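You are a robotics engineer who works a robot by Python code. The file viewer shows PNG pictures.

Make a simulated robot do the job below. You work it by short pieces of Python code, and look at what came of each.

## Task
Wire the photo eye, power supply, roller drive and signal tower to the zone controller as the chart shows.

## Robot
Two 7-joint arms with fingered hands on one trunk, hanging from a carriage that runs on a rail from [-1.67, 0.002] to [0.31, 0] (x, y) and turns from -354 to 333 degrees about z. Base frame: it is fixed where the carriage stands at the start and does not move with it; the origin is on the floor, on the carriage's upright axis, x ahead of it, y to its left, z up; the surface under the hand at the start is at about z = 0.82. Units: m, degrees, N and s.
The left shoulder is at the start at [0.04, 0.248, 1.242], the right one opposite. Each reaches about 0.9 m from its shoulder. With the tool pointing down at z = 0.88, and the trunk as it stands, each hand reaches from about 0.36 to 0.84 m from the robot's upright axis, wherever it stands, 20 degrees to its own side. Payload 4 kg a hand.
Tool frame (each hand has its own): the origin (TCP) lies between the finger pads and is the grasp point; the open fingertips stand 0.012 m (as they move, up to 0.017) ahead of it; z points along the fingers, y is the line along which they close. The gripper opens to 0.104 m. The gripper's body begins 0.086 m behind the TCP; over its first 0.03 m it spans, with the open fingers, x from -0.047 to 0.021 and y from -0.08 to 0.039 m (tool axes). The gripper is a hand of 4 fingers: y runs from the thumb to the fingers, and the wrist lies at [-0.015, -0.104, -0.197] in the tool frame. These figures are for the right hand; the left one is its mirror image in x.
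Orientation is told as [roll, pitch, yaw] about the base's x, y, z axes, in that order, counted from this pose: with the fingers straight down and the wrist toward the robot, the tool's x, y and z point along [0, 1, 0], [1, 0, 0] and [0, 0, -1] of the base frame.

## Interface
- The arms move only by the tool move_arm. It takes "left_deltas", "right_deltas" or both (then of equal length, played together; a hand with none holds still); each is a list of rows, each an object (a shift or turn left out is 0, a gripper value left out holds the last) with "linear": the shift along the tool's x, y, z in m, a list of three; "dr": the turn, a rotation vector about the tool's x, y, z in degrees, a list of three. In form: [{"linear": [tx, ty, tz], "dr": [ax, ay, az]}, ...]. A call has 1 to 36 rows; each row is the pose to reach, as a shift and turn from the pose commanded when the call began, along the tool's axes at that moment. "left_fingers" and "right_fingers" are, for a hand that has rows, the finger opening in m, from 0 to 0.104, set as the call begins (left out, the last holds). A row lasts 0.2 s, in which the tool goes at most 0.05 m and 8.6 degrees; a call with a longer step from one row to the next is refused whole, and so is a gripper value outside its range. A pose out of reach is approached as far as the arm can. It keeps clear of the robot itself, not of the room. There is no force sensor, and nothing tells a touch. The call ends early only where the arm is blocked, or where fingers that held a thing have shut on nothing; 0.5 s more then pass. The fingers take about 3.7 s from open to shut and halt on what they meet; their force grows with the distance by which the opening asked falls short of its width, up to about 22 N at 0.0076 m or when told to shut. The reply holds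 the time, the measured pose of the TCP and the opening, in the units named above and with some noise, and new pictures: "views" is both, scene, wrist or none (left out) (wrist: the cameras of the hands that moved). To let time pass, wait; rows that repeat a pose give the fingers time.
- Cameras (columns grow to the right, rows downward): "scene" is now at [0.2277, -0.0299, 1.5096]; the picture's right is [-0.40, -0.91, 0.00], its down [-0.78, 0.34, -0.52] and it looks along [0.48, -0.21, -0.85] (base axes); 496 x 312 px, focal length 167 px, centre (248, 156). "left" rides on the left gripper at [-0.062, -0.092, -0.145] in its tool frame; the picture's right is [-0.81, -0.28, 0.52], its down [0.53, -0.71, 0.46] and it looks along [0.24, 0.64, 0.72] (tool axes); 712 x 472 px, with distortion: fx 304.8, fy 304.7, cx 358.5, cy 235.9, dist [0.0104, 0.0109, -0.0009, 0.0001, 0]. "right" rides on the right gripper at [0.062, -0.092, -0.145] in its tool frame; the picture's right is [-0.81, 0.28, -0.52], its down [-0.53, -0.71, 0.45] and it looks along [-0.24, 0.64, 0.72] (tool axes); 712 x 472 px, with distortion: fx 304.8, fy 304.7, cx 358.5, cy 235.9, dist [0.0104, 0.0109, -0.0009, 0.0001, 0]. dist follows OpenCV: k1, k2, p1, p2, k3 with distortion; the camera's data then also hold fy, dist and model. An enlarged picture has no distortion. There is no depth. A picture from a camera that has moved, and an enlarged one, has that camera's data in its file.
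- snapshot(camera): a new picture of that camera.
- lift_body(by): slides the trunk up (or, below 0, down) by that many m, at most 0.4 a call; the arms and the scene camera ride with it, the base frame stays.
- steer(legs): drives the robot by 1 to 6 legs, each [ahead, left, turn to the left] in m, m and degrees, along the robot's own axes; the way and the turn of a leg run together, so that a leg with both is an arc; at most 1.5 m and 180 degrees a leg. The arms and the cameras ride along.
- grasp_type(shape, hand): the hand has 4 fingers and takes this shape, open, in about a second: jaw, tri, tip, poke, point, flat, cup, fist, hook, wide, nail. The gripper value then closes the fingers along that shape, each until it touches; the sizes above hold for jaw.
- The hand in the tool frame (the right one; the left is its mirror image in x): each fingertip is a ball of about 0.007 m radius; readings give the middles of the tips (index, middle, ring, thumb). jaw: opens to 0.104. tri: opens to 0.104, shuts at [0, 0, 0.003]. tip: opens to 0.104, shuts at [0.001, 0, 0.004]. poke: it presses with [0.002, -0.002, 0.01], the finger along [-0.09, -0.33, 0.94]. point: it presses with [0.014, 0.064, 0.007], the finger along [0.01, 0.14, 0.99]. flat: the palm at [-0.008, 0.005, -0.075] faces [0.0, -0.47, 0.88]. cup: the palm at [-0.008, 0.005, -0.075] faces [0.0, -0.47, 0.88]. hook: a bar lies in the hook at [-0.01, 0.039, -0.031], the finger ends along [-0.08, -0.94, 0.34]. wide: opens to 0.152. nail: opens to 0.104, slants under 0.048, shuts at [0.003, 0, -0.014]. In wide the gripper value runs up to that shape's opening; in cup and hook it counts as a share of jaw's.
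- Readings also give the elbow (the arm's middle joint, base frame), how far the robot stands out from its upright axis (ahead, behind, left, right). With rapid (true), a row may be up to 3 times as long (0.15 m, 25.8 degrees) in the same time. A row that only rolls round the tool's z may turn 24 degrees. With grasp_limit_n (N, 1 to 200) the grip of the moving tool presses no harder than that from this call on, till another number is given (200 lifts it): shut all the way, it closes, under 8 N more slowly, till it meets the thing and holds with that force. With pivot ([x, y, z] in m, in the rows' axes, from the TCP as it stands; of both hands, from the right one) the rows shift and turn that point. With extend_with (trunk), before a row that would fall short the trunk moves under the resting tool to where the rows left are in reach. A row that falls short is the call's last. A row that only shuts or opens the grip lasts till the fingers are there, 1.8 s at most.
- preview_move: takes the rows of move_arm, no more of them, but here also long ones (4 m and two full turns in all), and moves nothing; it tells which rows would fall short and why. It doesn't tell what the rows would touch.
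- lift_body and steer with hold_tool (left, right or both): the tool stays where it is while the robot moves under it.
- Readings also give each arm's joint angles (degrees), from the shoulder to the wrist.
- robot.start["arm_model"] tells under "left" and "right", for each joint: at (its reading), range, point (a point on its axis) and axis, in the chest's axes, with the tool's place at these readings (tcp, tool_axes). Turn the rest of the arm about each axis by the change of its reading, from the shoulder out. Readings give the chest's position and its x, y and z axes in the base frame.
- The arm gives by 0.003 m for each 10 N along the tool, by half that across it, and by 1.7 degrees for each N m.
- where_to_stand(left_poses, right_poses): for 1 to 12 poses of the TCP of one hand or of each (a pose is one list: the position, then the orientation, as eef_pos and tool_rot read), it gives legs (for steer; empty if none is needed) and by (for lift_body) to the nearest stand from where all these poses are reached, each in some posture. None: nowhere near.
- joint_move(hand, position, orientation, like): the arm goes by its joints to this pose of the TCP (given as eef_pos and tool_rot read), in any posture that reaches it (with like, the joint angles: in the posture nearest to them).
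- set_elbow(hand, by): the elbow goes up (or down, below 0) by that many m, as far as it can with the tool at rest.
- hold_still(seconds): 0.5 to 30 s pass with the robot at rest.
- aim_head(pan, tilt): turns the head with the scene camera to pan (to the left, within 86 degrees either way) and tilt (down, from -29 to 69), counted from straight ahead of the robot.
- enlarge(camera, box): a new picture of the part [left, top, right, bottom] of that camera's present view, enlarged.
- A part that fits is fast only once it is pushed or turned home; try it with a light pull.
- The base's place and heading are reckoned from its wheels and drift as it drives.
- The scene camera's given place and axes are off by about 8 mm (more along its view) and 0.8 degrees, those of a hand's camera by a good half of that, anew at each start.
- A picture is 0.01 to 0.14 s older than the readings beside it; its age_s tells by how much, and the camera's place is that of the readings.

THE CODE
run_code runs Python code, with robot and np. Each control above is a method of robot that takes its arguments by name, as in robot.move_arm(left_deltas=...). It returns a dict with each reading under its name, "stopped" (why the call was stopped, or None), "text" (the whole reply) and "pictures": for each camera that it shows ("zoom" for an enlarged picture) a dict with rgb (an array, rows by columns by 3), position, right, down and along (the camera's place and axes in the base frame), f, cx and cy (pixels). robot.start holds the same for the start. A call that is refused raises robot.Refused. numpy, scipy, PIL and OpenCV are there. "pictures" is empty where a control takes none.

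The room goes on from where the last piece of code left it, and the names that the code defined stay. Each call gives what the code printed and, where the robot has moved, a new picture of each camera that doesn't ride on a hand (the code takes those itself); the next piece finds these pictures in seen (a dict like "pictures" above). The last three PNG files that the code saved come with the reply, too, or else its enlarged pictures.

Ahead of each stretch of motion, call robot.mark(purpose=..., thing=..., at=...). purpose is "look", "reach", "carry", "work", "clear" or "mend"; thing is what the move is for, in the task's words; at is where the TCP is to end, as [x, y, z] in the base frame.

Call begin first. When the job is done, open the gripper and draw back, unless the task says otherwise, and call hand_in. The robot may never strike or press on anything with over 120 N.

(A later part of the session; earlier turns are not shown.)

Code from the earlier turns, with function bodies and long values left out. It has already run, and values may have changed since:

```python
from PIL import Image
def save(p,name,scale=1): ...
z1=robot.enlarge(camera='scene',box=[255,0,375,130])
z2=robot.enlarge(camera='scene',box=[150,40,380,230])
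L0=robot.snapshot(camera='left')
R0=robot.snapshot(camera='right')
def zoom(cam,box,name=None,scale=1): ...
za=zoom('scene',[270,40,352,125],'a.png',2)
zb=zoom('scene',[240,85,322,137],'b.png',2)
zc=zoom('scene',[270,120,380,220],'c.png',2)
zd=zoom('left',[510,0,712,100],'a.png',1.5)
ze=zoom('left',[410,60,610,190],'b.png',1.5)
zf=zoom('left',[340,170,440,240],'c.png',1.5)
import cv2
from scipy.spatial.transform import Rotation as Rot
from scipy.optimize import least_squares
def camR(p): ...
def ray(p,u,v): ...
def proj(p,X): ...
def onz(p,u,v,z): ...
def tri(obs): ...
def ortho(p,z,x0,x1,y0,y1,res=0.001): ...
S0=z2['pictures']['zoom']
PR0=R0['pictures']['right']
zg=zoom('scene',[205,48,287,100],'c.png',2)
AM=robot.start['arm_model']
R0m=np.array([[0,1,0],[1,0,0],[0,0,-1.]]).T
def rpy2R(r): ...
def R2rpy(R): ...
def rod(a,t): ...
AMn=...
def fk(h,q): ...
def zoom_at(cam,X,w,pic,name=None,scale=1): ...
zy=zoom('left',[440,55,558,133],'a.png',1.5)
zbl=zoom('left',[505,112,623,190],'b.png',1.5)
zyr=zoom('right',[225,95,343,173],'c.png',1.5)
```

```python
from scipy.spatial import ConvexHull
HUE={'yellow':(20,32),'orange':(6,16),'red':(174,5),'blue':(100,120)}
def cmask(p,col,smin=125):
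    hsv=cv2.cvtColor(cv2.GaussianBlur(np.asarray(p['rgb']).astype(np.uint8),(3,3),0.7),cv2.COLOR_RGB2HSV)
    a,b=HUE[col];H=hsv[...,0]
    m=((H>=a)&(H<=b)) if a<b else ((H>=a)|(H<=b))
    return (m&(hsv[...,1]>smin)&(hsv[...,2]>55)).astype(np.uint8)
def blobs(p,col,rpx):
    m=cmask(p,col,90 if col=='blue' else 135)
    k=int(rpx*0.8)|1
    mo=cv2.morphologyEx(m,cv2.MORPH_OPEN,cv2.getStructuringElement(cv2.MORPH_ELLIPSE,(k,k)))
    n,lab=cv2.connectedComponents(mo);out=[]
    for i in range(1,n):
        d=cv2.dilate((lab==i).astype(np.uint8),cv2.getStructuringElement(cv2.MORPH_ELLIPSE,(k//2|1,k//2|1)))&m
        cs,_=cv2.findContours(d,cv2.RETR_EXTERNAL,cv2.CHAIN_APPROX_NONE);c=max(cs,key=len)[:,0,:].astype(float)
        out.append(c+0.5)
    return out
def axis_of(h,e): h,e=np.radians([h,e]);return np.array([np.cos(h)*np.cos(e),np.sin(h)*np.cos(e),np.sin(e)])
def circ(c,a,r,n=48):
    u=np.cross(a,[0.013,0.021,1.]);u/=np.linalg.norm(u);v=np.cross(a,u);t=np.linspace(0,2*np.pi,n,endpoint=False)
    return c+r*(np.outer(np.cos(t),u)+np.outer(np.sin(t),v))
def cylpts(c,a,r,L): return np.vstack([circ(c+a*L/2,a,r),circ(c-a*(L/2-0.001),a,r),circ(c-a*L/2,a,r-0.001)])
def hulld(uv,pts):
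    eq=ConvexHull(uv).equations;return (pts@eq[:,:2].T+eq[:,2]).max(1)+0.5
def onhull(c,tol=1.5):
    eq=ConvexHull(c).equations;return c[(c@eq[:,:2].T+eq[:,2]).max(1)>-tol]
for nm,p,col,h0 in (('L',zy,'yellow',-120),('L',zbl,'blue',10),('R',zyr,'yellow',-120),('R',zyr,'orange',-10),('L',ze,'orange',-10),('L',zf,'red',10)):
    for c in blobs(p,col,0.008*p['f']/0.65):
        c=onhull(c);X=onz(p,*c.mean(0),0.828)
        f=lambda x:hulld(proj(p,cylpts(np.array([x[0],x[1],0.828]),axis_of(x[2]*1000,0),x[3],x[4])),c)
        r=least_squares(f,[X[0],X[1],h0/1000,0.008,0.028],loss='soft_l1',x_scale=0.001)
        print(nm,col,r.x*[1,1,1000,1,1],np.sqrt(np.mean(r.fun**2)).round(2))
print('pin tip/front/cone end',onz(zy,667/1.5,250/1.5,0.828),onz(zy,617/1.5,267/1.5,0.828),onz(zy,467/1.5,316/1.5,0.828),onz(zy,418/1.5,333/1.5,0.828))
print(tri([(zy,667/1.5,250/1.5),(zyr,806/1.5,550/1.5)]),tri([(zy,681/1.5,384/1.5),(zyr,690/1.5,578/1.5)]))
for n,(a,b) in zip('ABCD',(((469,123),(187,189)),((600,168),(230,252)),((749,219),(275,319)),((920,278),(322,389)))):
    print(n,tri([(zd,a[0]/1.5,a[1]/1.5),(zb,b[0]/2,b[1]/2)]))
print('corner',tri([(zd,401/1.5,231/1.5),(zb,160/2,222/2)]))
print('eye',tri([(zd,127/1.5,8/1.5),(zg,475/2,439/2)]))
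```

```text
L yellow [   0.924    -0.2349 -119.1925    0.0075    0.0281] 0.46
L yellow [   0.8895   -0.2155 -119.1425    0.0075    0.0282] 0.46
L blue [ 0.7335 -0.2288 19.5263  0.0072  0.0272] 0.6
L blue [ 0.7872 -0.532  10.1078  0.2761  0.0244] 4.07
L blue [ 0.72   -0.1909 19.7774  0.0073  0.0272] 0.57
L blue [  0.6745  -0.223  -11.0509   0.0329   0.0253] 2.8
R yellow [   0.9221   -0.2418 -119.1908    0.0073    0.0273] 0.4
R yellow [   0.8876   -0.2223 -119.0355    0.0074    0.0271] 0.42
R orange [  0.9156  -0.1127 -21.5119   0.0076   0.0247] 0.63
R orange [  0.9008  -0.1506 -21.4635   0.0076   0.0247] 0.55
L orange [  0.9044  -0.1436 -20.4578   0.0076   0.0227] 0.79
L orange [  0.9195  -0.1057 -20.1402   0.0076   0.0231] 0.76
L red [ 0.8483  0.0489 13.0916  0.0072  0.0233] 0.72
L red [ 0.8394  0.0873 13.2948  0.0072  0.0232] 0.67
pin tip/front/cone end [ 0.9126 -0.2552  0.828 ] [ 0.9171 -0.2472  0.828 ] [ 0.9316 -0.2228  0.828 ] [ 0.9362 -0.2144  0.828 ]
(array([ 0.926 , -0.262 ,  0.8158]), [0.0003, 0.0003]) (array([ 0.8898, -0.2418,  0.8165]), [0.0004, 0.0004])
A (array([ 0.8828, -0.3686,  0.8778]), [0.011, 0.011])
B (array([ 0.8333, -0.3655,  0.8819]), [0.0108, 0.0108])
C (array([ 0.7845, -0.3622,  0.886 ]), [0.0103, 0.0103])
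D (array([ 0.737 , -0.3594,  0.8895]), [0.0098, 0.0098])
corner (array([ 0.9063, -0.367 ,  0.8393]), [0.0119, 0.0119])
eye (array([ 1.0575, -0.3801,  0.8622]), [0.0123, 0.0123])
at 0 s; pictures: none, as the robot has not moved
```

```python
def Rz(d): return Rot.from_euler('z',d,degrees=True).as_matrix()
def ik(h,p,R,q0,it=80,ns=0.15):
    m=AMn[h];q=np.array(q0,float);lo,hi=m['rng'].T;mid=(lo+hi)/2;half=(hi-lo)/2
    for k in range(it):
        pc,Rc,P,A=fk(h,q)
        U,_,Vt=np.linalg.svd(R@Rc.T)
        e=np.r_[p-pc,0.3*Rot.from_matrix(U@Vt).as_rotvec()]
        J=np.vstack([np.cross(A,pc-P).T,0.3*A.T])
        Ji=J.T@np.linalg.inv(J@J.T+1e-4*np.eye(6))
        u=(q-mid)/half
        dq=Ji@e+(np.eye(7)-Ji@J)@(-ns*u**5 if k<it-8 else 0*u)
        n=np.abs(dq).max()
        if n>0.3:dq*=0.3/n
        q=np.clip(q+np.degrees(dq),lo,hi)
    return q,np.linalg.norm(e),np.minimum(q-lo,hi-q).min(),P
def ikw(h,pos,rpy,stand,q0,**k):
    x,hd,z=stand;Rb=Rz(hd);o=np.array([x,0,z])
    q,e,mg,P=ik(h,Rb.T@(np.array(pos)-o),Rb.T@rpy2R(rpy),q0,**k)
    return q,e,mg,P@Rb.T+o
T=-25
poses={'y':([0.924,-0.235,.83],[T,0,-29]),'r':([0.839,0.087,.83],[T,0,103]),'o':([0.92,-0.106,.83],[T,0,70]),'b':([0.733,-0.229,.83],[T,0,110]),
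'eye':([1.04,-.37,.87],[T,0,0]),'A':([.88,-.37,.87],[T,0,0]),'E':([.70,-.37,.87],[T,0,0]),'li':([.5,-.37,.87],[T,0,0]),'ro':([.32,-.37,.87],[T,0,0]),'su':([1.23,-.37,.87],[T,0,0]),'su20':([1.23,-.37,.87],[T,-20,0])}
seeds=[[30,30,0,80,0,0,0],[30,60,-30,80,60,-40,30],[30,30,30,80,-60,40,-30],[30,40,0,70,90,-60,-60]]
for st in ((0.307,-45,1.14),(0.307,-60,1.24),(0.307,-60,1.14),(0.307,-75,1.24),(0.307,-75,1.16)):
    print(st)
    for n,(p,r) in poses.items():
        rs=[ikw('left',p,r,st,s,it=60) for s in seeds];rs.sort(key=lambda a:(a[1]>0.002,-a[2]))
        q,e,mg,P=rs[0];print('  ',n,q.round(0),round(e,4),round(mg),P[3].round(2))
Sf=robot.start['pictures']['scene']
print('rack foot',onz(Sf,80,150,0),onz(Sf,0,175,0))
```

```text
(0.307, -45, 1.14)
   y [ 16.  23.  -3. 104.  29. -75.  34.] 0.0 40 [0.68 0.15 0.86]
   r [-46. 131.  11. 129. -92.  85.  38.] 0.0 15 [0.81 0.19 1.27]
   o [  15.  -12.    4.  108.  -59. -104.   96.] 0.0 11 [0.54 0.02 0.84]
   b [  94.   12. -117.   82.  107. -108. -130.] 0.0 7 [ 0.77 -0.05  1.15]
   eye [ 56.  23. -40.  64.  19. -68.  77.] 0.0 46 [0.78 0.04 0.99]
   A [ 44.  23. -43.  94.  10. -87.  92.] 0.0 28 [0.75 0.06 0.93]
   E [ 20.  -5. -36. 110. -26. -99.  80.] 0.0 16 [0.57 0.02 0.85]
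   li [   7.  -20.  -57.  108.  -49. -106.   88.] 0.0 3 [0.45 0.02 0.85]
   ro [  -2.  -23.  -76.   92.  -59. -112.  103.] 0.1069 0 [0.4  0.04 0.85]
   su [ 75.  18. -60.  19.  43. -44.  60.] 0.0847 17 [ 0.76 -0.06  1.1 ]
   su20 [ 70.  17. -51.  23.   9. -32.  76.] 0.0383 21 [ 0.76 -0.05  1.08]
(0.307, -60, 1.24)
   y [ -6.  19.  19. 107.  29. -63.  26.] 0.0 37 [0.64 0.15 0.93]
   r [  -7.   90.  -40.  128.   59.  -98. -140.] 0.0 16 [0.83 0.23 1.22]
   o [ -0.  -6.  18. 111. -49. -98. 108.] 0.0 17 [0.53 0.05 0.92]
   b [  79.   32. -113.   89.   96. -103. -123.] 0.0 12 [ 0.81 -0.08  1.17]
   eye [ 32.  40. -26.  76.  16. -62.  85.] 0.0 53 [0.79 0.05 1.04]
   A [ 18.  33. -25. 102.   2. -80.  95.] 0.0 35 [0.74 0.07 0.98]
   E [  2.   2. -23. 115. -32. -88.  85.] 0.0 25 [0.56 0.05 0.92]
   li [ -4. -10. -47. 110. -53. -97.  99.] 0.0 13 [0.47 0.05 0.92]
   ro [  -3.  -23.  -65.   89.  -60. -105.  116.] 0.015 0 [0.41 0.02 0.95]
   su [ 58.  32. -23.  26.  24. -40.  55.] 0.0368 24 [ 0.8  -0.08  1.15]
   su20 [ 60.  20.  40.  15. -54. -16.  57.] 0.0111 13 [ 0.8  -0.08  1.14]
(0.307, -60, 1.14)
   y [ -2.  26.  20. 116.  32. -76.  34.] 0.0 28 [0.68 0.15 0.85]
   r [ -16.  121.  -27.  139.   81.  -82. -138.] 0.0 5 [0.82 0.17 1.28]
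   o [ -46.  130.   11.  121. -105.   81.   18.] 0.0 17 [0.84 0.06 1.27]
   b [  94.   35. -116.   98.  107. -106. -120.] 0.0 9 [ 0.82 -0.07  1.15]
   eye [ 40.  47. -30.  84.  24. -72.  85.] 0.0 43 [0.82 0.06 0.98]
   A [ 20.   5.   0. 109. -16. -90.  62.] 0.0 25 [ 0.63 -0.02  0.85]
   E [   9.   -5.  -21.  123.  -35. -100.   73.] 0.0 15 [0.55 0.   0.83]
   li [  -0.  -18.  -47.  118.  -59. -106.   86.] 0.0 5 [0.44 0.01 0.84]
   ro [   2.  -23.  -67.   97.  -61. -115.  105.] 0.0587 0 [ 0.42 -0.    0.85]
   su [ 72.  34. -44.  19.  41. -45.  52.] 0.0194 17 [ 0.81 -0.1   1.11]
   su20 [ 56.  36. -26.  38.   5. -37.  69.] 0.0 36 [ 0.82 -0.03  1.01]
(0.307, -75, 1.24)
   y [-20.  12.  41. 114.  34. -63.  22.] 0.0 30 [0.62 0.13 0.94]
   r [ -21.  -21.   51.  134.  -41. -105.  121.] 0.0 2 [0.44 0.09 0.94]
   o [-10.  -6.  34. 121. -43. -98. 109.] 0.0 17 [0.53 0.05 0.92]
   b [  71.   55. -105.  103.   92. -103. -115.] 0.0 12 [ 0.85 -0.1   1.17]
   eye [  2.  61.  -7.  90.  24. -60.  98.] 0.0 54 [0.84 0.06 1.08]
   A [ -1.   7.  18. 114. -14. -77.  67.] 0.0 30 [0.61 0.01 0.92]
   E [-10.   3.  -8. 126. -33. -88.  85.] 0.0 18 [0.56 0.05 0.92]
   li [-12.  -9. -36. 120. -58. -97. 100.] 0.0 14 [0.48 0.05 0.92]
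   ro [  -8.  -23.  -54.   97.  -67. -106.  116.] 0.0 0 [0.41 0.01 0.95]
   su [ 48.  52. -24.  27.  42. -38.  53.] 0.0 25 [ 0.84 -0.08  1.12]
   su20 [ 27.  49.  -7.  47.   2. -32.  81.] 0.0 45 [ 0.82 -0.03  1.06]
(0.307, -75, 1.16)
   y [-25.  23.  43. 122.  39. -70.  34.] 0.0 22 [0.67 0.16 0.89]
   r [113.   5. 136. 144.  37.  -2. -63.] 0.0 0 [ 0.69 -0.25  1.27]
   o [  3. -13.  41. 129. -54. -99.  90.] 0.0 10 [ 0.52 -0.02  0.84]
   b [  85.   59. -109.  111.  100. -108. -113.] 0.0 7 [ 0.86 -0.09  1.13]
   eye [  3.  74.  -8.  97.  35. -64. 102.] 0.0 47 [0.87 0.07 1.07]
   A [  8.   3.  21. 121. -17. -88.  56.] 0.0 23 [ 0.6  -0.04  0.84]
   E [ -3.  -3.  -7. 134. -36. -98.  73.] 0.0 10 [0.54 0.01 0.84]
   li [  -8.  -15.  -38.  127.  -64. -104.   88.] 0.0 8 [0.45 0.02 0.85]
   ro [  -2.  -23.  -57.  103.  -68. -115.  107.] 0.0216 0 [ 0.41 -0.02  0.87]
   su [ 45.  59. -23.  42.  43. -49.  59.] 0.0 40 [ 0.86 -0.04  1.06]
   su20 [ 25.  59. -11.  59.  12. -41.  80.] 0.0 57 [ 0.85 -0.    1.02]
rack foot [1.8853 1.2308 0.    ] [1.8701 1.9331 0.    ]
at 0 s; pictures: none, as the robot has not moved
```

```python
poses.update({'su30':([1.23,-.37,.87],[T,-30,0]),'ro20':([.32,-.37,.87],[T,20,0]),'b20':([0.733,-0.229,.83],[T,15,110]),'rup':([0.839,0.087,.93],[T,0,103]),'bup':([0.733,-0.229,.90],[T,0,110])})
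for st in ((0.307,-65,1.33),(0.307,-75,1.33),(0.307,-75,1.40)):
    print(st)
    for n,(p,r) in poses.items():
        q,e,mg,P=ikw('left',p,r,st,[10,10,0,90,-20,-70,80],it=100)
        print('  ',n,q.round(0),round(e,4),round(mg),P[3].round(2))
# chart, wall, tower
print('chart leg',onz(za,222/2,402/2,0.82),'wall/table back',onz(zc,819/2,574/2,0.82))
def ony(p,u,v,y):
    o,d=ray(p,u,v);return o+d*(y-o[1])/d[1]
Z1=z1['pictures']['zoom']
for uv in ((165,11),(334,133),(246,299),(142,176)): print(ony(Z1,*uv,-0.52))
print(tri([(Z1,165,11),(PR0,549,72)]))
print('tower top',ony(zc,389/2,58/2,-0.405))
```

```text
(0.307, -65, 1.33)
   y [-18.  35.   9.  97.  33. -40.  42.] 0.0 47 [0.7  0.2  1.07]
   r [-20. -16.  37. 117. -44. -97. 133.] 0.0 7 [0.45 0.11 1.02]
   o [ -6.  -5.  23. 102. -46. -88. 119.] 0.0 18 [0.53 0.06 1.  ]
   b [  13.  -23.   18.   81.  -61. -115.  164.] 0.0182 0 [ 0.48 -0.07  1.04]
   eye [ 20.  23.   4.  69.  -1. -53.  69.] 0.0 46 [0.72 0.01 1.06]
   A [  4.  16.  -4.  95. -14. -66.  83.] 0.0 39 [0.65 0.06 1.02]
   E [ -4.   7. -21. 108. -32. -77.  96.] 0.0 30 [0.58 0.08 1.01]
   li [ -7.  -6. -43. 102. -51. -88. 111.] 0.0 17 [0.49 0.06 1.01]
   ro [ -4. -21. -60.  80. -58. -98. 127.] 0.0 2 [0.42 0.01 1.04]
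   su [ 52.  36. -42.  21.  37. -29.  64.] 0.0621 19 [ 0.79 -0.11  1.2 ]
   su20 [ 53.  21.  64.  14. -94.  -6.  79.] 0.0334 12 [ 0.79 -0.08  1.18]
   su30 [  50.   28.    1.    8. -102.  -15.  148.] 0.0409 6 [ 0.78 -0.07  1.15]
   ro20 [ -5. -14. -55.  94. -39. -92. 127.] 0.0 9 [0.45 0.03 1.02]
   b20 [   3.  -23.   11.   95.  -51. -109.  169.] 0.0015 0 [ 0.46 -0.03  1.03]
   rup [ -15.  -19.   40.  132.  -50. -106.  117.] 0.0 4 [0.45 0.08 1.02]
   bup [  15.  -23.   18.   92.  -71. -115.  153.] 0.0856 0 [ 0.49 -0.08  1.04]
(0.307, -75, 1.33)
   y [-27.  21.  30. 101.  36. -43.  29.] 0.0 39 [0.65 0.17 1.05]
   r [-24. -19.  47. 119. -38. -96. 134.] 0.0 4 [0.45 0.11 1.03]
   o [-12.  -7.  34. 108. -42. -87. 119.] 0.0 16 [0.53 0.06 1.01]
   b [  10.  -23.   27.   90.  -61. -115.  161.] 0.0139 0 [ 0.47 -0.08  1.04]
   eye [  6.  26.  18.  79.   2. -55.  69.] 0.0 49 [0.72 0.01 1.05]
   A [ -6.  16.   9. 103. -12. -66.  83.] 0.0 39 [0.65 0.05 1.02]
   E [-13.   8. -11. 115. -32. -77.  97.] 0.0 29 [0.58 0.08 1.01]
   li [-13.  -4. -35. 109. -54. -89. 112.] 0.0 19 [0.5  0.06 1.01]
   ro [  -6.  -19.  -53.   86.  -61. -100.  128.] 0.0 4 [0.43 0.01 1.03]
   su [ 53.  42. -57.   3.  80. -22.  39.] 0.0446 1 [ 0.82 -0.1   1.19]
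   su20 [ 45.  37.  18.  10. -50.  -9.  92.] 0.0043 8 [ 0.8  -0.12  1.17]
   su30 [ 42.  37.  -9.  10. -84. -16. 151.] 0.0047 8 [ 0.79 -0.12  1.16]
   ro20 [ -9. -13. -48. 100. -42. -93. 128.] 0.0 10 [0.46 0.03 1.02]
   b20 [  -0.  -23.   20.  103.  -50. -109.  167.] 0.0019 0 [ 0.45 -0.03  1.03]
   rup [ -18.  -22.   53.  135.  -43. -104.  118.] 0.0 1 [0.44 0.08 1.03]
   bup [  12.  -23.   27.  101.  -72. -115.  150.] 0.08 0 [ 0.47 -0.09  1.04]
(0.307, -75, 1.4)
   y [-29.  34.  14.  89.  34. -25.  45.] 0.0 37 [0.71 0.17 1.15]
   r [-22. -18.  48. 106. -38. -88. 141.] 0.0 5 [0.46 0.1  1.1 ]
   o [-11.  -6.  33.  95. -43. -79. 127.] 0.0 17 [0.53 0.06 1.08]
   b [  13.  -23.   34.   77.  -60. -106.  168.] 0.0052 0 [ 0.47 -0.09  1.11]
   eye [  9.  25.  15.  66.  -1. -44.  72.] 0.0 48 [ 0.72 -0.01  1.12]
   A [ -6.  15.   7.  92. -16. -56.  88.] 0.0 38 [0.64 0.05 1.09]
   E [-13.   8. -12. 103. -35. -69. 105.] 0.0 31 [0.58 0.08 1.08]
   li [-12.  -3. -35.  97. -52. -82. 121.] 0.0 20 [0.51 0.06 1.08]
   ro [ -3. -17. -52.  74. -56. -94. 138.] 0.0 6 [ 0.44 -0.01  1.1 ]
   su [ 50.  48. -97.  17.  93. -12.  71.] 0.0592 15 [ 0.8  -0.1   1.23]
   su20 [ 39.  32.  42.  14. -94.  -6. 116.] 0.0442 12 [ 0.8  -0.11  1.22]
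   su30 [  38.   37.   -4.    9. -102.  -17.  167.] 0.0553 5 [ 0.78 -0.08  1.19]
   ro20 [ -8. -11. -47.  89. -40. -85. 134.] 0.0 12 [0.47 0.02 1.09]
   b20 [  1. -23.  25.  91. -49. -99. 172.] 0.0028 0 [ 0.46 -0.04  1.1 ]
   rup [-24. -20.  48. 124. -38. -99. 130.] 0.0 3 [0.45 0.11 1.1 ]
   bup [  10.  -23.   27.   90.  -61. -115.  161.] 0.0139 0 [ 0.47 -0.08  1.11]
chart leg [ 0.9634 -0.5307  0.82  ] wall/table back [ 0.1655 -0.568   0.82  ]
[ 1.0014 -0.52    1.2469]
[ 0.5769 -0.52    1.2423]
[ 0.5853 -0.52    0.9322]
[ 1.0102 -0.52    0.9378]
(array([ 1.0554, -0.5533,  1.2276]), [0.0013, 0.0013])
tower top [ 0.5176 -0.405   1.0254]
at 0 s; pictures: none, as the robot has not moved
```

```python
import time
def evalstand(st,seq,q0):
    q=np.array(q0,float);out=[]
    for p,r in seq:
        q,e,mg,P=ikw('left',p,r,st,q,it=45);out.append((q,e,mg,P[3]))
    return out
for T in (-20,):
  seq=[([0.70,-.37,.87],[T,0,0]),([0.5,-.33,.87],[T,0,0]),([0.62,-0.25,.90],[T,0,55]),([0.733,-0.229,.90],[T,0,110]),([0.733,-0.229,.83],[T,0,110])]
  t0=time.time()
  for z in (1.24,1.33):
   for x in (0.0,0.08,0.16,0.24,0.307):
    row=[]
    for hd in (-15,-30,-45,-60,-75,-90):
        o=evalstand((x,hd,z),seq,[30,10,-20,80,-20,-70,80])
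        row.append('%5.3f/%2d'%(max(a[1] for a in o),min(a[2] for a in o)))
    print(z,x,row)
  print(time.time()-t0)
```

```text
1.24 0.0 ['1.186/ 0', '0.116/ 0', '0.059/ 0', '0.000/10', '0.000/14', '0.000/ 9']
1.24 0.08 ['1.268/ 0', '0.069/ 0', '0.009/ 3', '0.000/ 4', '0.000/ 9', '0.000/ 3']
1.24 0.16 ['0.209/ 0', '0.036/ 0', '0.055/ 0', '0.021/ 0', '0.005/ 0', '0.000/ 2']
1.24 0.24 ['0.200/ 0', '0.138/ 0', '0.137/ 0', '0.114/ 0', '0.072/ 0', '0.035/ 0']
1.24 0.307 ['0.179/ 0', '0.191/ 0', '0.187/ 0', '0.176/ 0', '0.154/ 0', '0.112/ 0']
1.33 0.0 ['1.555/ 0', '1.443/ 0', '0.089/ 2', '0.035/ 1', '0.000/18', '0.000/17']
1.33 0.08 ['1.355/ 0', '0.100/ 0', '0.044/ 0', '0.000/10', '0.000/13', '0.000/12']
1.33 0.16 ['0.199/ 0', '0.061/ 0', '0.008/ 0', '0.000/ 1', '0.000/ 2', '0.000/ 7']
1.33 0.24 ['0.240/ 0', '0.073/ 0', '0.052/ 0', '0.042/ 0', '0.018/ 0', '0.027/ 0']
1.33 0.307 ['0.185/ 0', '0.096/ 0', '0.101/ 0', '0.099/ 0', '0.091/ 0', '0.074/ 0']
4.691245079040527
at 0 s; pictures: none, as the robot has not moved
```

```python
zw=zoom('scene',[150,0,290,88],'a.png',2)
zw2=zoom('scene',[340,150,496,312],'b.png',2)
zw3=zoom('right',[330,330,640,472],'c.png',1.4)
```

```text
at 0 s; pictures: a.png, b.png, c.png
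```

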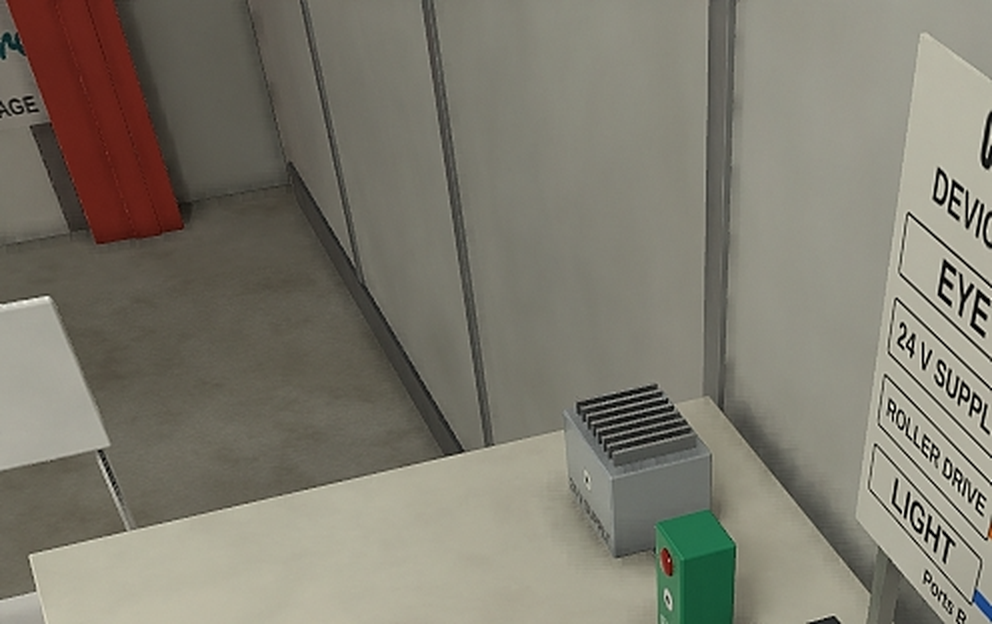

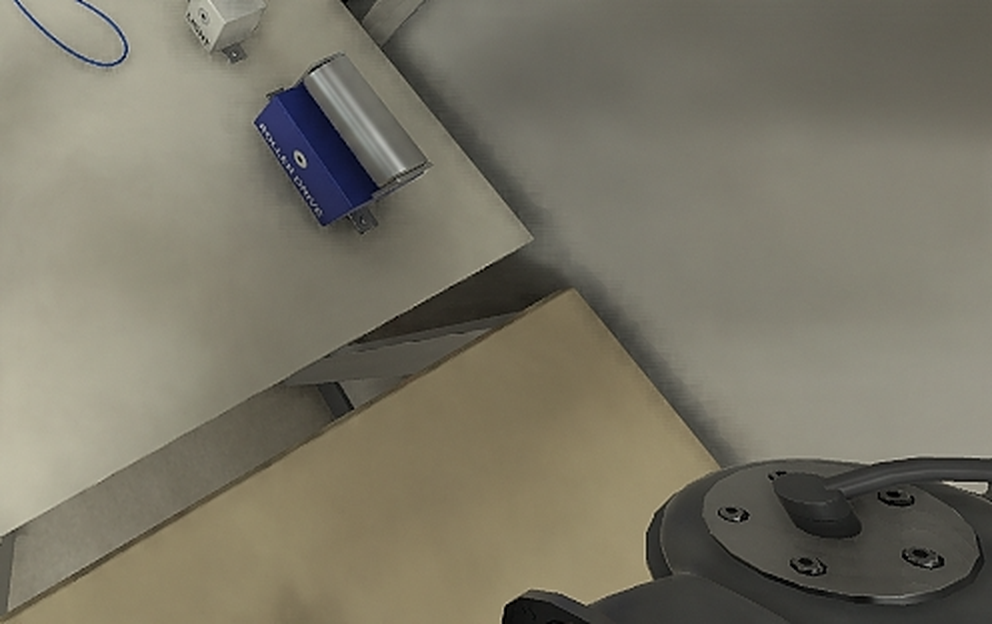

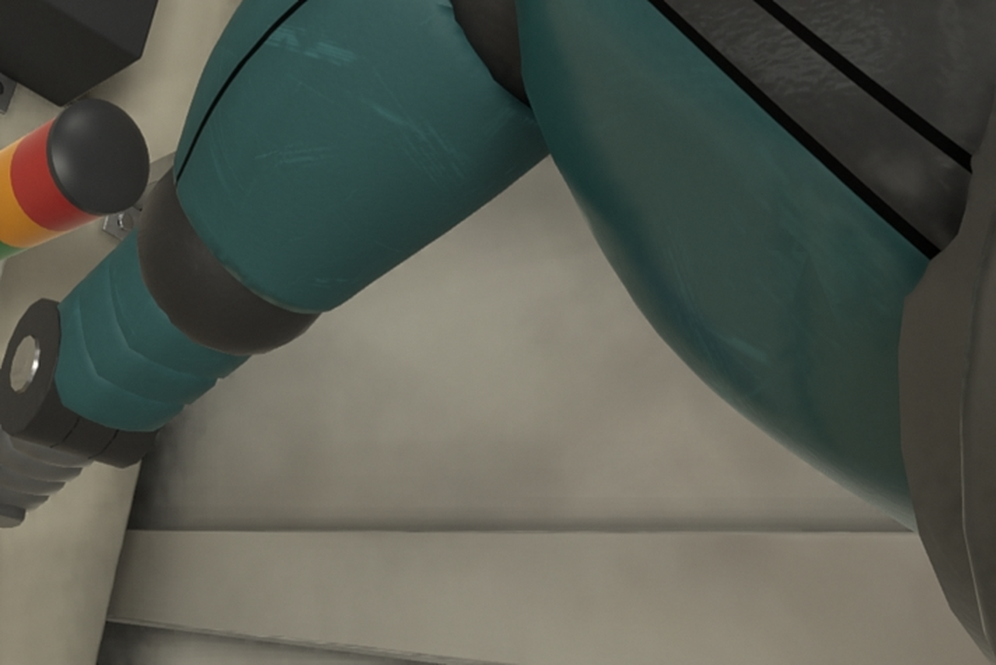

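```python
print('wall foot',onz(zw,445/2,453/2,0),onz(zw,298/2,200/2,0),onz(zw2,338/2,415/2,0))
from scipy.interpolate import PchipInterpolator
ST=dict(robot.start)
def upd(r):
    global ST
    ST={**ST,**{k:v for k,v in r.items() if k not in('pictures',)}};return r
def pose(h='left'): return np.array(ST[h+'_eef_pos'],float),np.array(ST[h+'_tool_rot'],float)
def curve(h,wps,vl,vr):
    p,r=pose(h);W=np.array([np.r_[p,r]]+[np.r_[w[0],w[1]] for w in wps],float)
    seg=np.maximum(np.linalg.norm(np.diff(W[:,:3],axis=0),axis=1)/vl,np.linalg.norm(np.diff(W[:,3:],axis=0),axis=1)/vr)+1e-6
    s=np.r_[0,np.cumsum(seg)];D=PchipInterpolator(s,W)(np.linspace(0,s[-1],600))
    c=np.r_[0,np.cumsum(np.maximum(np.linalg.norm(np.diff(D[:,:3],axis=0),axis=1)/vl,np.linalg.norm(np.diff(D[:,3:],axis=0),axis=1)/vr)+1e-9)]
    return D,c
def sample(D,c,n):
    w=np.ones(n)
    if n>=3: w[0]=0.55;w[-1]=0.45
    t=np.cumsum(w)/w.sum()*c[-1]
    return np.array([np.interp(t,c,D[:,i]) for i in range(6)]).T
def torows(h,Q):
    p,r=pose(h);R=rpy2R(r)
    return [{'linear':(R.T@(q[:3]-p)).tolist(),'dr':Rot.from_matrix(R.T@rpy2R(q[3:])).as_rotvec(degrees=True).tolist()} for q in Q]
def plan(left=None,right=None,vl=0.04,vr=7.5):
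    cs={h:curve(h,w,vl,vr) for h,w in (('left',left),('right',right)) if w}
    m=max(c[-1] for D,c in cs.values());n=int(np.ceil(m+1)) if m>2 else int(np.ceil(m))
    return {h+'_deltas':torows(h,sample(D,c,n)) for h,(D,c) in cs.items()}
def show(r=None):
    print('stopped',ST['stopped'],'t',ST['time_s'],'L',ST['left_eef_pos'],ST['left_tool_rot'],'gap',ST['left_finger_gap'],'\n q',ST['left_joint angles'],'elbow',ST['left_elbow'],'chest',ST['chest position'],ST['robot x, y, heading'])
q=robot.start['left_joint angles']
for hd,x in ((0,0),(-20,.01),(-40,.02),(-60,.03),(-80,0.04)):
    q,e,mg,P=ikw('left',[0.69,-0.10,0.96],[-22,0,15],(x,hd,1.31),q);print(hd,q.round(0),round(e,4),round(mg),P[3].round(2))
q,e,mg,P=ikw('right',[0.366,-0.091,1.15],[0,0,65],(0,0,1.31),robot.start['right_joint angles'],ns=0);print(q.round(0),e,mg,P[3])
pv=robot.preview_move(**plan(left=[([0.69,-0.10,0.89],[-22,0,15])],right=[([0.366,-0.091,1.08],[0,0,65])]))
print(pv)
```

```text
wall foot [ 2.8968 -0.5909  0.    ] [ 4.2879 -0.5964  0.    ] [-0.0088 -0.5851  0.    ]
0 [ 58.  -1. -65.  56.  21. -59.  81.] 0.0 22 [0.32 0.21 1.15]
-20 [ 46.  28. -55.  86.  17. -71.  90.] 0.0 44 [0.39 0.26 1.12]
-40 [ 24.  55. -36. 108.  19. -75. 102.] 0.0 36 [0.45 0.29 1.14]
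-60 [ 25.  99. -60. 124.  26. -60. 142.] 0.0 20 [0.55 0.25 1.34]
-80 [  74.  131. -117.  133.   17.  -55.  140.] 0.0 11 [0.52 0.23 1.35]
[-31. 133.  37. 138. 112. -26.   3.] 2.702655218943079e-16 6.438326344362309 [ 0.1834 -0.4724  1.4982]
{'stopped': None, 'text': 'every row is in reach\nleft fingertips at the last pose, as now bent (base frame): [[0.749, -0.092, 0.889], [0.746, -0.077, 0.881], [0.743, -0.06, 0.879], [0.635, -0.116, 0.887]]\nright fingertips at the last pose, as now bent (base frame): [[0.386, -0.036, 1.077], [0.402, -0.042, 1.076], [0.417, -0.049, 1.08], [0.342, -0.145, 1.078]]', 'every row is in reach': '', 'left fingertips at the last pose, as now bent (base frame)': [[0.749, -0.092, 0.889], [0.746, -0.077, 0.881], [0.743, -0.06, 0.879], [0.635, -0.116, 0.887]], 'right fingertips at the last pose, as now bent (base frame)': [[0.386, -0.036, 1.077], [0.402, -0.042, 1.076], [0.417, -0.049, 1.08], [0.342, -0.145, 1.078]], 'pictures': {}}
at 0 s; pictures: scene
```

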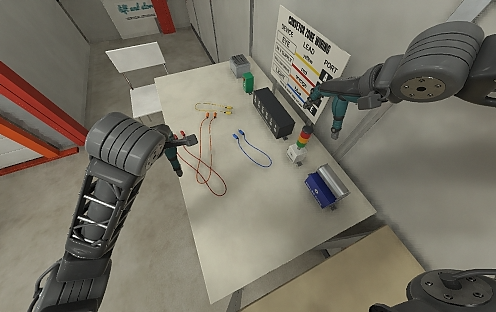

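```python
VIEWS=[]   # left-camera picture sets for calibration
STAND=0
def grab(tag,boxes=()):
    full=robot.snapshot(camera='left')['pictures']['left']
    v=dict(tag=tag,stand=STAND,pos=pose()[0],rot=pose()[1],tips=np.array(ST['left_fingertips']),full=full,z={})
    VIEWS.append(v);return v
def vz(v,key,X,w=118,name=None,scale=1):
    v['z'][key]=zoom_at('left',X,w,v['full'],name,scale);return v['z'][key]
LM={'Y1':[0.924,-0.235,0.826],'Y2':[0.8895,-0.2155,.826],'B1':[0.720,-0.191,.826],'B2':[0.7335,-0.229,.826],'O1':[0.9195,-0.106,.826],'O2':[0.904,-0.144,.826],'R1':[0.839,0.087,.826],'R2':[0.848,0.049,.826]}
v=grab('start')
for k,X in LM.items(): vz(v,k,X)
v['z']['AB']=zoom('left',[560,0,678,78]);v['z']['CD']=zoom('left',[594,0,712,78])
robot.mark(purpose='reach',thing='blue lead (signal tower)',at=[0.733,-0.229,0.83])
upd(robot.grasp_type(shape='tip',hand='left'));print(ST['left_fingertips'])
upd(robot.lift_body(by=0.07));show();print(ST['right_elbow'],ST['stands out'],ST['right_eef_pos'])
v=grab('lifted');save(v['full'],'a.png')
for k,X in LM.items(): vz(v,k,X)
q=ST['left_joint angles']
q,e,mg,P=ikw('left',[0.687,0.111,0.94],[-22,0,55],(0,0,1.31),q,ns=0.03);print(q.round(0),round(e,4),round(mg),P[3].round(2))
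for hd in (-25,-40,-55,-70,-78):
    q,e,mg,P=ikw('left',[0.71,-0.19,0.94],[-22,0,30],(0.04,hd,1.31),q,ns=0.03);print(hd,q.round(0),round(e,4),round(mg),P[3].round(2))
```

```text
[[-0.0001, 0.0583, 0.0027], [0.0086, -0.0041, -0.0425], [0.0247, -0.0082, -0.0515], [-0.0004, -0.0587, 0.0015]]
stopped None t 2.3 L [0.5213, 0.0502, 1.1761] [0.1, 0.1, 0.0] gap 0.1041 
 q [53.4, 13.8, -41.3, 113.3, 23.4, -115.1, 49.0] elbow [0.3103, 0.3055, 1.1398] chest [-0.0003, 0.0004, 1.312] [-0.0007, 0.0024, 0.0]
[0.0054, -0.4944, 1.5266] [0.589, 0.094, 0.378, 0.576] [0.4238, -0.336, 1.2507]
[ 39.   7. -39.  74.  -9. -82.  97.] 0.0 30 [0.26 0.27 1.07]
-25 [ 39.   7. -40.  74.  -9. -82.  97.] 0.0 30 [0.39 0.13 1.07]
-40 [ 26.  22. -27.  92.  -8. -89.  99.] 0.0 26 [0.42 0.14 1.05]
-55 [  8.  33.  -8. 106.  -5. -92. 102.] 0.0 23 [0.45 0.15 1.04]
-70 [-17.  34.  18. 117.  -2. -92. 103.] 0.0 23 [0.45 0.16 1.05]
-78 [-25.  25.  33. 121.  -4. -89.  97.] 0.0 23 [0.42 0.14 1.04]
at 2 s; pictures: scene, a.png
```

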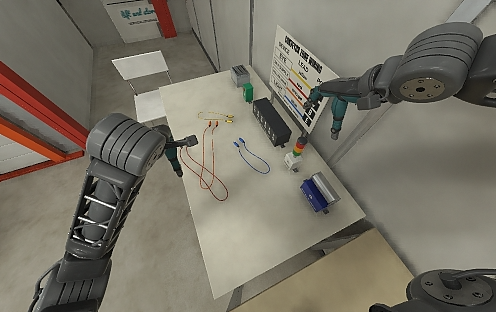

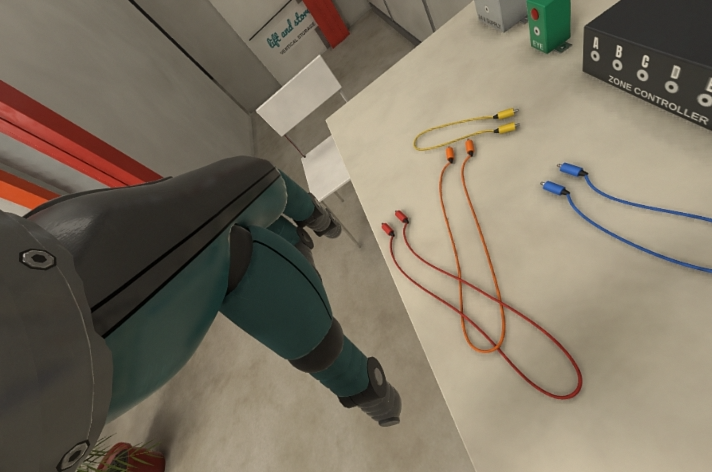

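```python
def fkw(h='left'):
    p,R,P,A=fk(h,ST[h+'_joint angles']);C=np.array(ST['chest axes']).T
    return C@p+np.array(ST['chest position']),R2rpy(C@R)
for v in VIEWS:
    f=v['full'];R=rpy2R(v['rot']);print(v['pos'],f['position'],R.T@(f['position']-v['pos']),f['right'],f['along'],(R.T@camR(f)).T.ravel())
print(fkw(),fkw('right'))
print(seen['scene']['position'],seen['scene']['along'])
v=VIEWS[-1]
v['z']['AB']=zoom('left',[560,15,678,93]);v['z']['CD']=zoom('left',[594,40,712,118]);v['z']['eye']=zoom('left',[460,0,578,78],'a.png')
SC=[dict(stand=0,tag='start',z={'ctl':zb,'dev1':zg,'dev2':zc})]
```

```text
[0.5203 0.0501 1.1095] [ 0.4297 -0.0128  1.2529] [-0.0626 -0.0909 -0.1434] [-0.2756 -0.8108 -0.5165] [ 0.6444  0.2428 -0.7251] [-0.8117 -0.2747  0.5155  0.5318 -0.7125  0.4578  0.2415  0.6457  0.7244]
[0.5213 0.0502 1.1761] [ 0.4295 -0.0129  1.3214] [-0.0628 -0.0921 -0.1452] [-0.2751 -0.8115 -0.5156] [ 0.6443  0.2425 -0.7253] [-0.8124 -0.2742  0.5147  0.5309 -0.7128  0.4583  0.2412  0.6455  0.7246]
(array([0.5206, 0.0499, 1.1772]), array([-0.0449,  0.0508, -0.05  ])) (array([ 0.4228, -0.3354,  1.2516]), array([0.0445, 0.1112, 0.0824]))
[ 0.2276 -0.0299  1.5793] [ 0.4797 -0.2119 -0.8515]
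at 2 s; pictures: a.png
```

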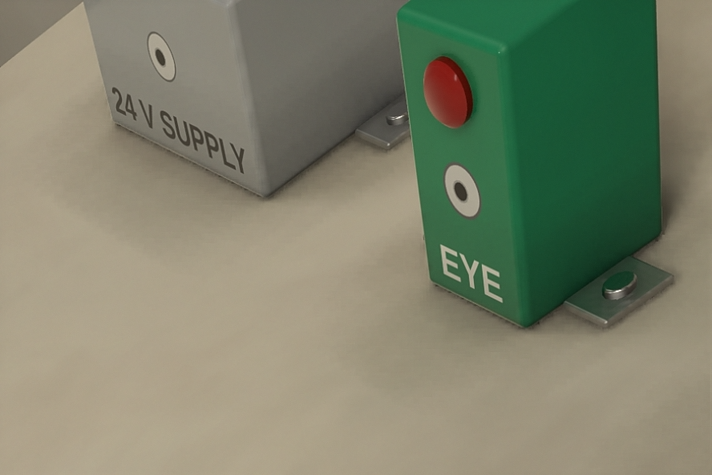

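```python
f=VIEWS[0]['full'];Rt=AMn['left']['R'];U,_,Vt=np.linalg.svd(Rt);Rt=U@Vt
MT=Rt.T@(f['position']-(AMn['left']['tcp']+[0,0,1.242]));MR=Rt.T@camR(f)
Rr=AMn['right']['R'];print(MT,Rr.T@(PR0['position']-(AMn['right']['tcp']+[0,0,1.242])));print(MR,Rr.T@camR(PR0))
qr0=np.array(ST['right_joint angles'])
for tp,yaw in (([0.39,-0.08,1.17],65),([0.39,-0.08,1.22],65)):
  for seed in (qr0,qr0+[20,10,-10,0,0,0,0],qr0+[50,15,-40,0,0,0,0],qr0+[80,15,-70,0,0,0,0]):
    q,e,mg,P=ikw('right',tp,[0,0,yaw],(0,0,1.312),seed,ns=0)
    ys=[];zs=[]
    for t in np.linspace(0,1,11):
        p,R,PP,A=fk('right',qr0+t*(q-qr0));ys.append(PP[3][1]);zs.append(p)
    print(q.round(0),round(e,4),round(mg),P[3].round(3),'rad',np.hypot(*P[3][:2]).round(3),'min y',min(ys).round(3),zs[5])
```

```text
[-0.0628 -0.0915 -0.1449] [ 0.063  -0.0917 -0.1446]
[[-0.8108  0.5325  0.2428]
 [-0.2755 -0.7133  0.6445]
 [ 0.5164  0.4557  0.725 ]] [[-0.8101 -0.5333 -0.2436]
 [ 0.2763 -0.7137  0.6437]
 [-0.5171  0.4542  0.7255]]
[-34. 135.  41. 132. 117. -28.  -1.] 0.0 12 [ 0.196 -0.464  1.501] rad 0.503 min y -0.493 [ 0.4269 -0.2136 -0.1057]
[-33. 136.  40. 132. 119. -27.  -2.] 0.0 11 [ 0.194 -0.46   1.506] rad 0.499 min y -0.493 [ 0.4268 -0.2143 -0.1047]
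[ 59.  49. -48. 132.  81. -80.   9.] 0.0 12 [ 0.249 -0.478  1.213] rad 0.539 min y -0.573 [ 0.418  -0.2748 -0.1311]
[ 98.  59. -88. 132.  93. -57.  11.] 0.0 12 [ 0.233 -0.509  1.341] rad 0.56 min y -0.573 [ 0.4275 -0.2675 -0.1091]
[-29. 134.  45. 130. 127. -35.  -5.] 0.0 13 [ 0.176 -0.468  1.511] rad 0.5 min y -0.493 [ 0.4243 -0.2108 -0.0815]
[-28. 135.  43. 130. 129. -34.  -7.] 0.0 12 [ 0.173 -0.463  1.518] rad 0.494 min y -0.493 [ 0.4241 -0.212  -0.0802]
[ 64.  45. -43. 130.  85. -87.  11.] 0.0 14 [ 0.269 -0.463  1.225] rad 0.536 min y -0.572 [ 0.4201 -0.2708 -0.1054]
[ 99.  57. -80. 130.  99. -64.  10.] 0.0 14 [ 0.238 -0.505  1.348] rad 0.558 min y -0.573 [ 0.4274 -0.2678 -0.0841]
at 2 s; pictures: none, as the robot has not moved
```

```python
MT=np.array([-0.0629,-0.0916,-0.1448])
Rg=rpy2R([0,0,65])
def cost(q):
    p,R,P,A=fk('right',q);U,_,Vt=np.linalg.svd(Rg@R.T)
    return np.r_[3*Rot.from_matrix(U@Vt).as_rotvec(),30*max(0,np.hypot(*P[3][:2])-0.455),30*max(0,np.hypot(*P[5][:2])-0.43),3*(p[2]+0.08),0.004*(q-qr0)]
lo,hi=AMn['right']['rng'].T
qr=least_squares(cost,qr0,bounds=(lo+5,hi-5)).x
p,R,P,A=fk('right',qr);print(qr.round(1),p+[0,0,1.312],R2rpy(R),P[3],P[5],np.hypot(*P[3][:2]),np.hypot(*P[5][:2]))
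for t in np.linspace(0,1,6):
    p_,R_,PP,A=fk('right',qr0+t*(qr-qr0));print(PP[3],p_)
```

```text
[-18.9 142.   45.8 139.  129.1 -27.3   7.8] [ 0.3216 -0.0363  1.2283] [-0.4283 -0.0221 64.4304] [ 0.1475 -0.4307  0.2477] [ 0.2887 -0.1364  0.1137] 0.4552690311490452 0.31933675343177004
[ 0.0049 -0.4935  0.2118] [ 0.4231 -0.3358 -0.0603]
[ 0.0299 -0.4817  0.2273] [ 0.4222 -0.2767 -0.0592]
[ 0.0573 -0.4693  0.2389] [ 0.4125 -0.2149 -0.0634]
[ 0.0865 -0.4566  0.2463] [ 0.3927 -0.1526 -0.0707]
[ 0.1168 -0.4437  0.2493] [ 0.3623 -0.0922 -0.0784]
[ 0.1475 -0.4307  0.2477] [ 0.3216 -0.0363 -0.0837]
at 2 s; pictures: none, as the robot has not moved
```

```python
def campose(f):
    R=camR(f)@MR.T;return np.array(f['position'])-R@MT,R2rpy(R)
CUR={}
def refresh():
    CUR['full']=robot.snapshot(camera='left')['pictures']['left'];CUR['pose']=campose(CUR['full'])
def pose(h='left'):
    if h=='left': return CUR['pose'][0].copy(),CUR['pose'][1].copy()
    return np.array(ST[h+'_eef_pos'],float),np.array(ST[h+'_tool_rot'],float)
def show():
    print('stopped',ST['stopped'],'t',ST['time_s'],'L',*pose(),'gap',ST['left_finger_gap'],'tips',ST['left_fingertips'][0],ST['left_fingertips'][3],'\n q',ST['left_joint angles'],'elbow',ST['left_elbow'],'chest z',ST['chest position'][2],ST['robot x, y, heading'])
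def go(wps,vl=0.04,vr=7.5,check=True,**kw):
    rows=plan(left=wps,vl=vl,vr=vr)
    if check:
        pv=robot.preview_move(**rows)
        if 'every row is in reach' not in pv['text']:
            print(len(rows['left_deltas']),pv['text']);raise RuntimeError('not in reach')
    r=upd(robot.move_arm(**rows,**kw));refresh();show()
    if r['stopped']: print(r['text'])
    return r
refresh()
for v in VIEWS: v['pos'],v['rot']=campose(v['full'])
def tipzooms(v):
    R=rpy2R(v['rot'])
    vz(v,'index',v['pos']+R@v['tips'][0]);vz(v,'thumb',v['pos']+R@v['tips'][3])
tipzooms(VIEWS[-1])
def inview(v,X,m=8):
    u,w=proj(v['full'],np.array(X,float))[0];return m<u<712-m and m<w<472-m
def grabLM(v):
    for k,X in LM.items():
        if inview(v,X): vz(v,k,X)
go([([0.687,0.111,0.95],[-22,0,55])],left_fingers=0.028)
v=grab('reach0');grabLM(v);save(v['full'],'a.png');tipzooms(v);print(v['z'].keys())
print(ST['right_elbow'],ST['stands out'])
```

```text
stopped None t 4.5 L [0.6849 0.1137 0.9484] [-21.7238  -0.0057  55.1098] gap 0.0257 tips [-0.0001, 0.0204, 0.0044] [-0.0002, -0.0217, 0.0024] 
 q [39.2, 7.1, -39.1, 75.0, -8.7, -83.1, 96.4] elbow [0.2675, 0.2693, 1.0747] chest z 1.3128 [-0.0007, 0.0024, 0.0]
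dict_keys(['R1', 'R2', 'index', 'thumb'])
[0.0054, -0.4944, 1.5266] [0.713, 0.094, 0.347, 0.576]
at 5 s; pictures: scene, a.png
```

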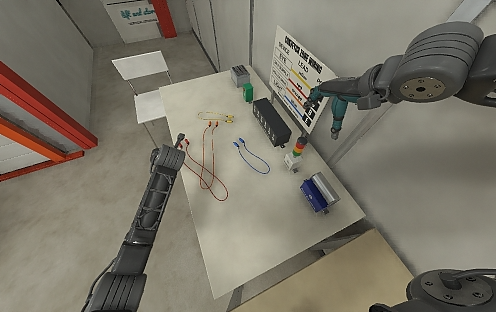

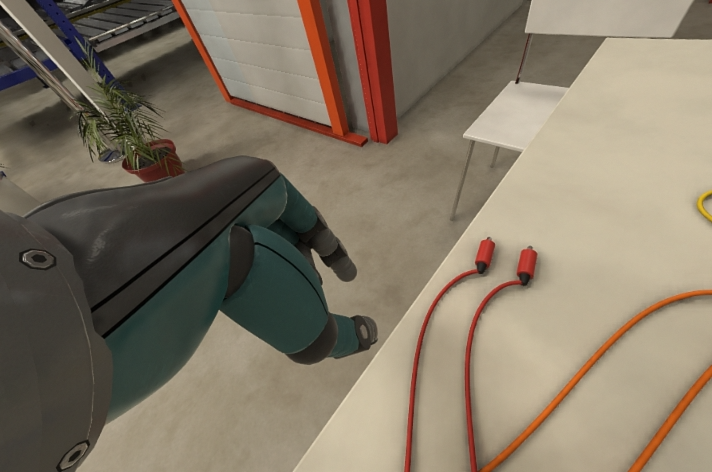

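```python
refresh();show()
VIEWS.pop()
v=grab('reach0');grabLM(v);tipzooms(v)
R=rpy2R(v['rot']);z=vz(v,'tcp',v['pos'],190)
def draw(z,pts,name,scale=1.5,col=(0,255,0),r=1):
    im=cv2.resize(np.asarray(z['rgb']).astype(np.uint8),None,fx=scale,fy=scale,interpolation=cv2.INTER_CUBIC)
    for u,w in proj(z,pts):
        if abs(u)<5000 and abs(w)<5000: cv2.circle(im,(int(u*scale),int(w*scale)),r,col,-1)
    Image.fromarray(im).save(name)
def ballpts(c,cam,r=0.007):
    a=c-np.array(cam['position']);a/=np.linalg.norm(a);return np.vstack([circ(c,a,r,36),c])
draw(z,np.vstack([ballpts(v['pos']+R@v['tips'][i],z) for i in (0,3)]),'a.png')
pr=robot.snapshot(camera='right')['pictures']['right'];save(pr,'b.png')
zs=zoom_at('scene',v['pos'],82,seen['scene'],'c.png',2)
```

```text
stopped None t 4.5 L [0.6849 0.1137 0.9484] [-21.7238  -0.0057  55.1098] gap 0.0257 tips [-0.0001, 0.0204, 0.0044] [-0.0002, -0.0217, 0.0024] 
 q [39.2, 7.1, -39.1, 75.0, -8.7, -83.1, 96.4] elbow [0.2675, 0.2693, 1.0747] chest z 1.3128 [-0.0007, 0.0024, 0.0]
at 5 s; pictures: a.png, b.png, c.png
```

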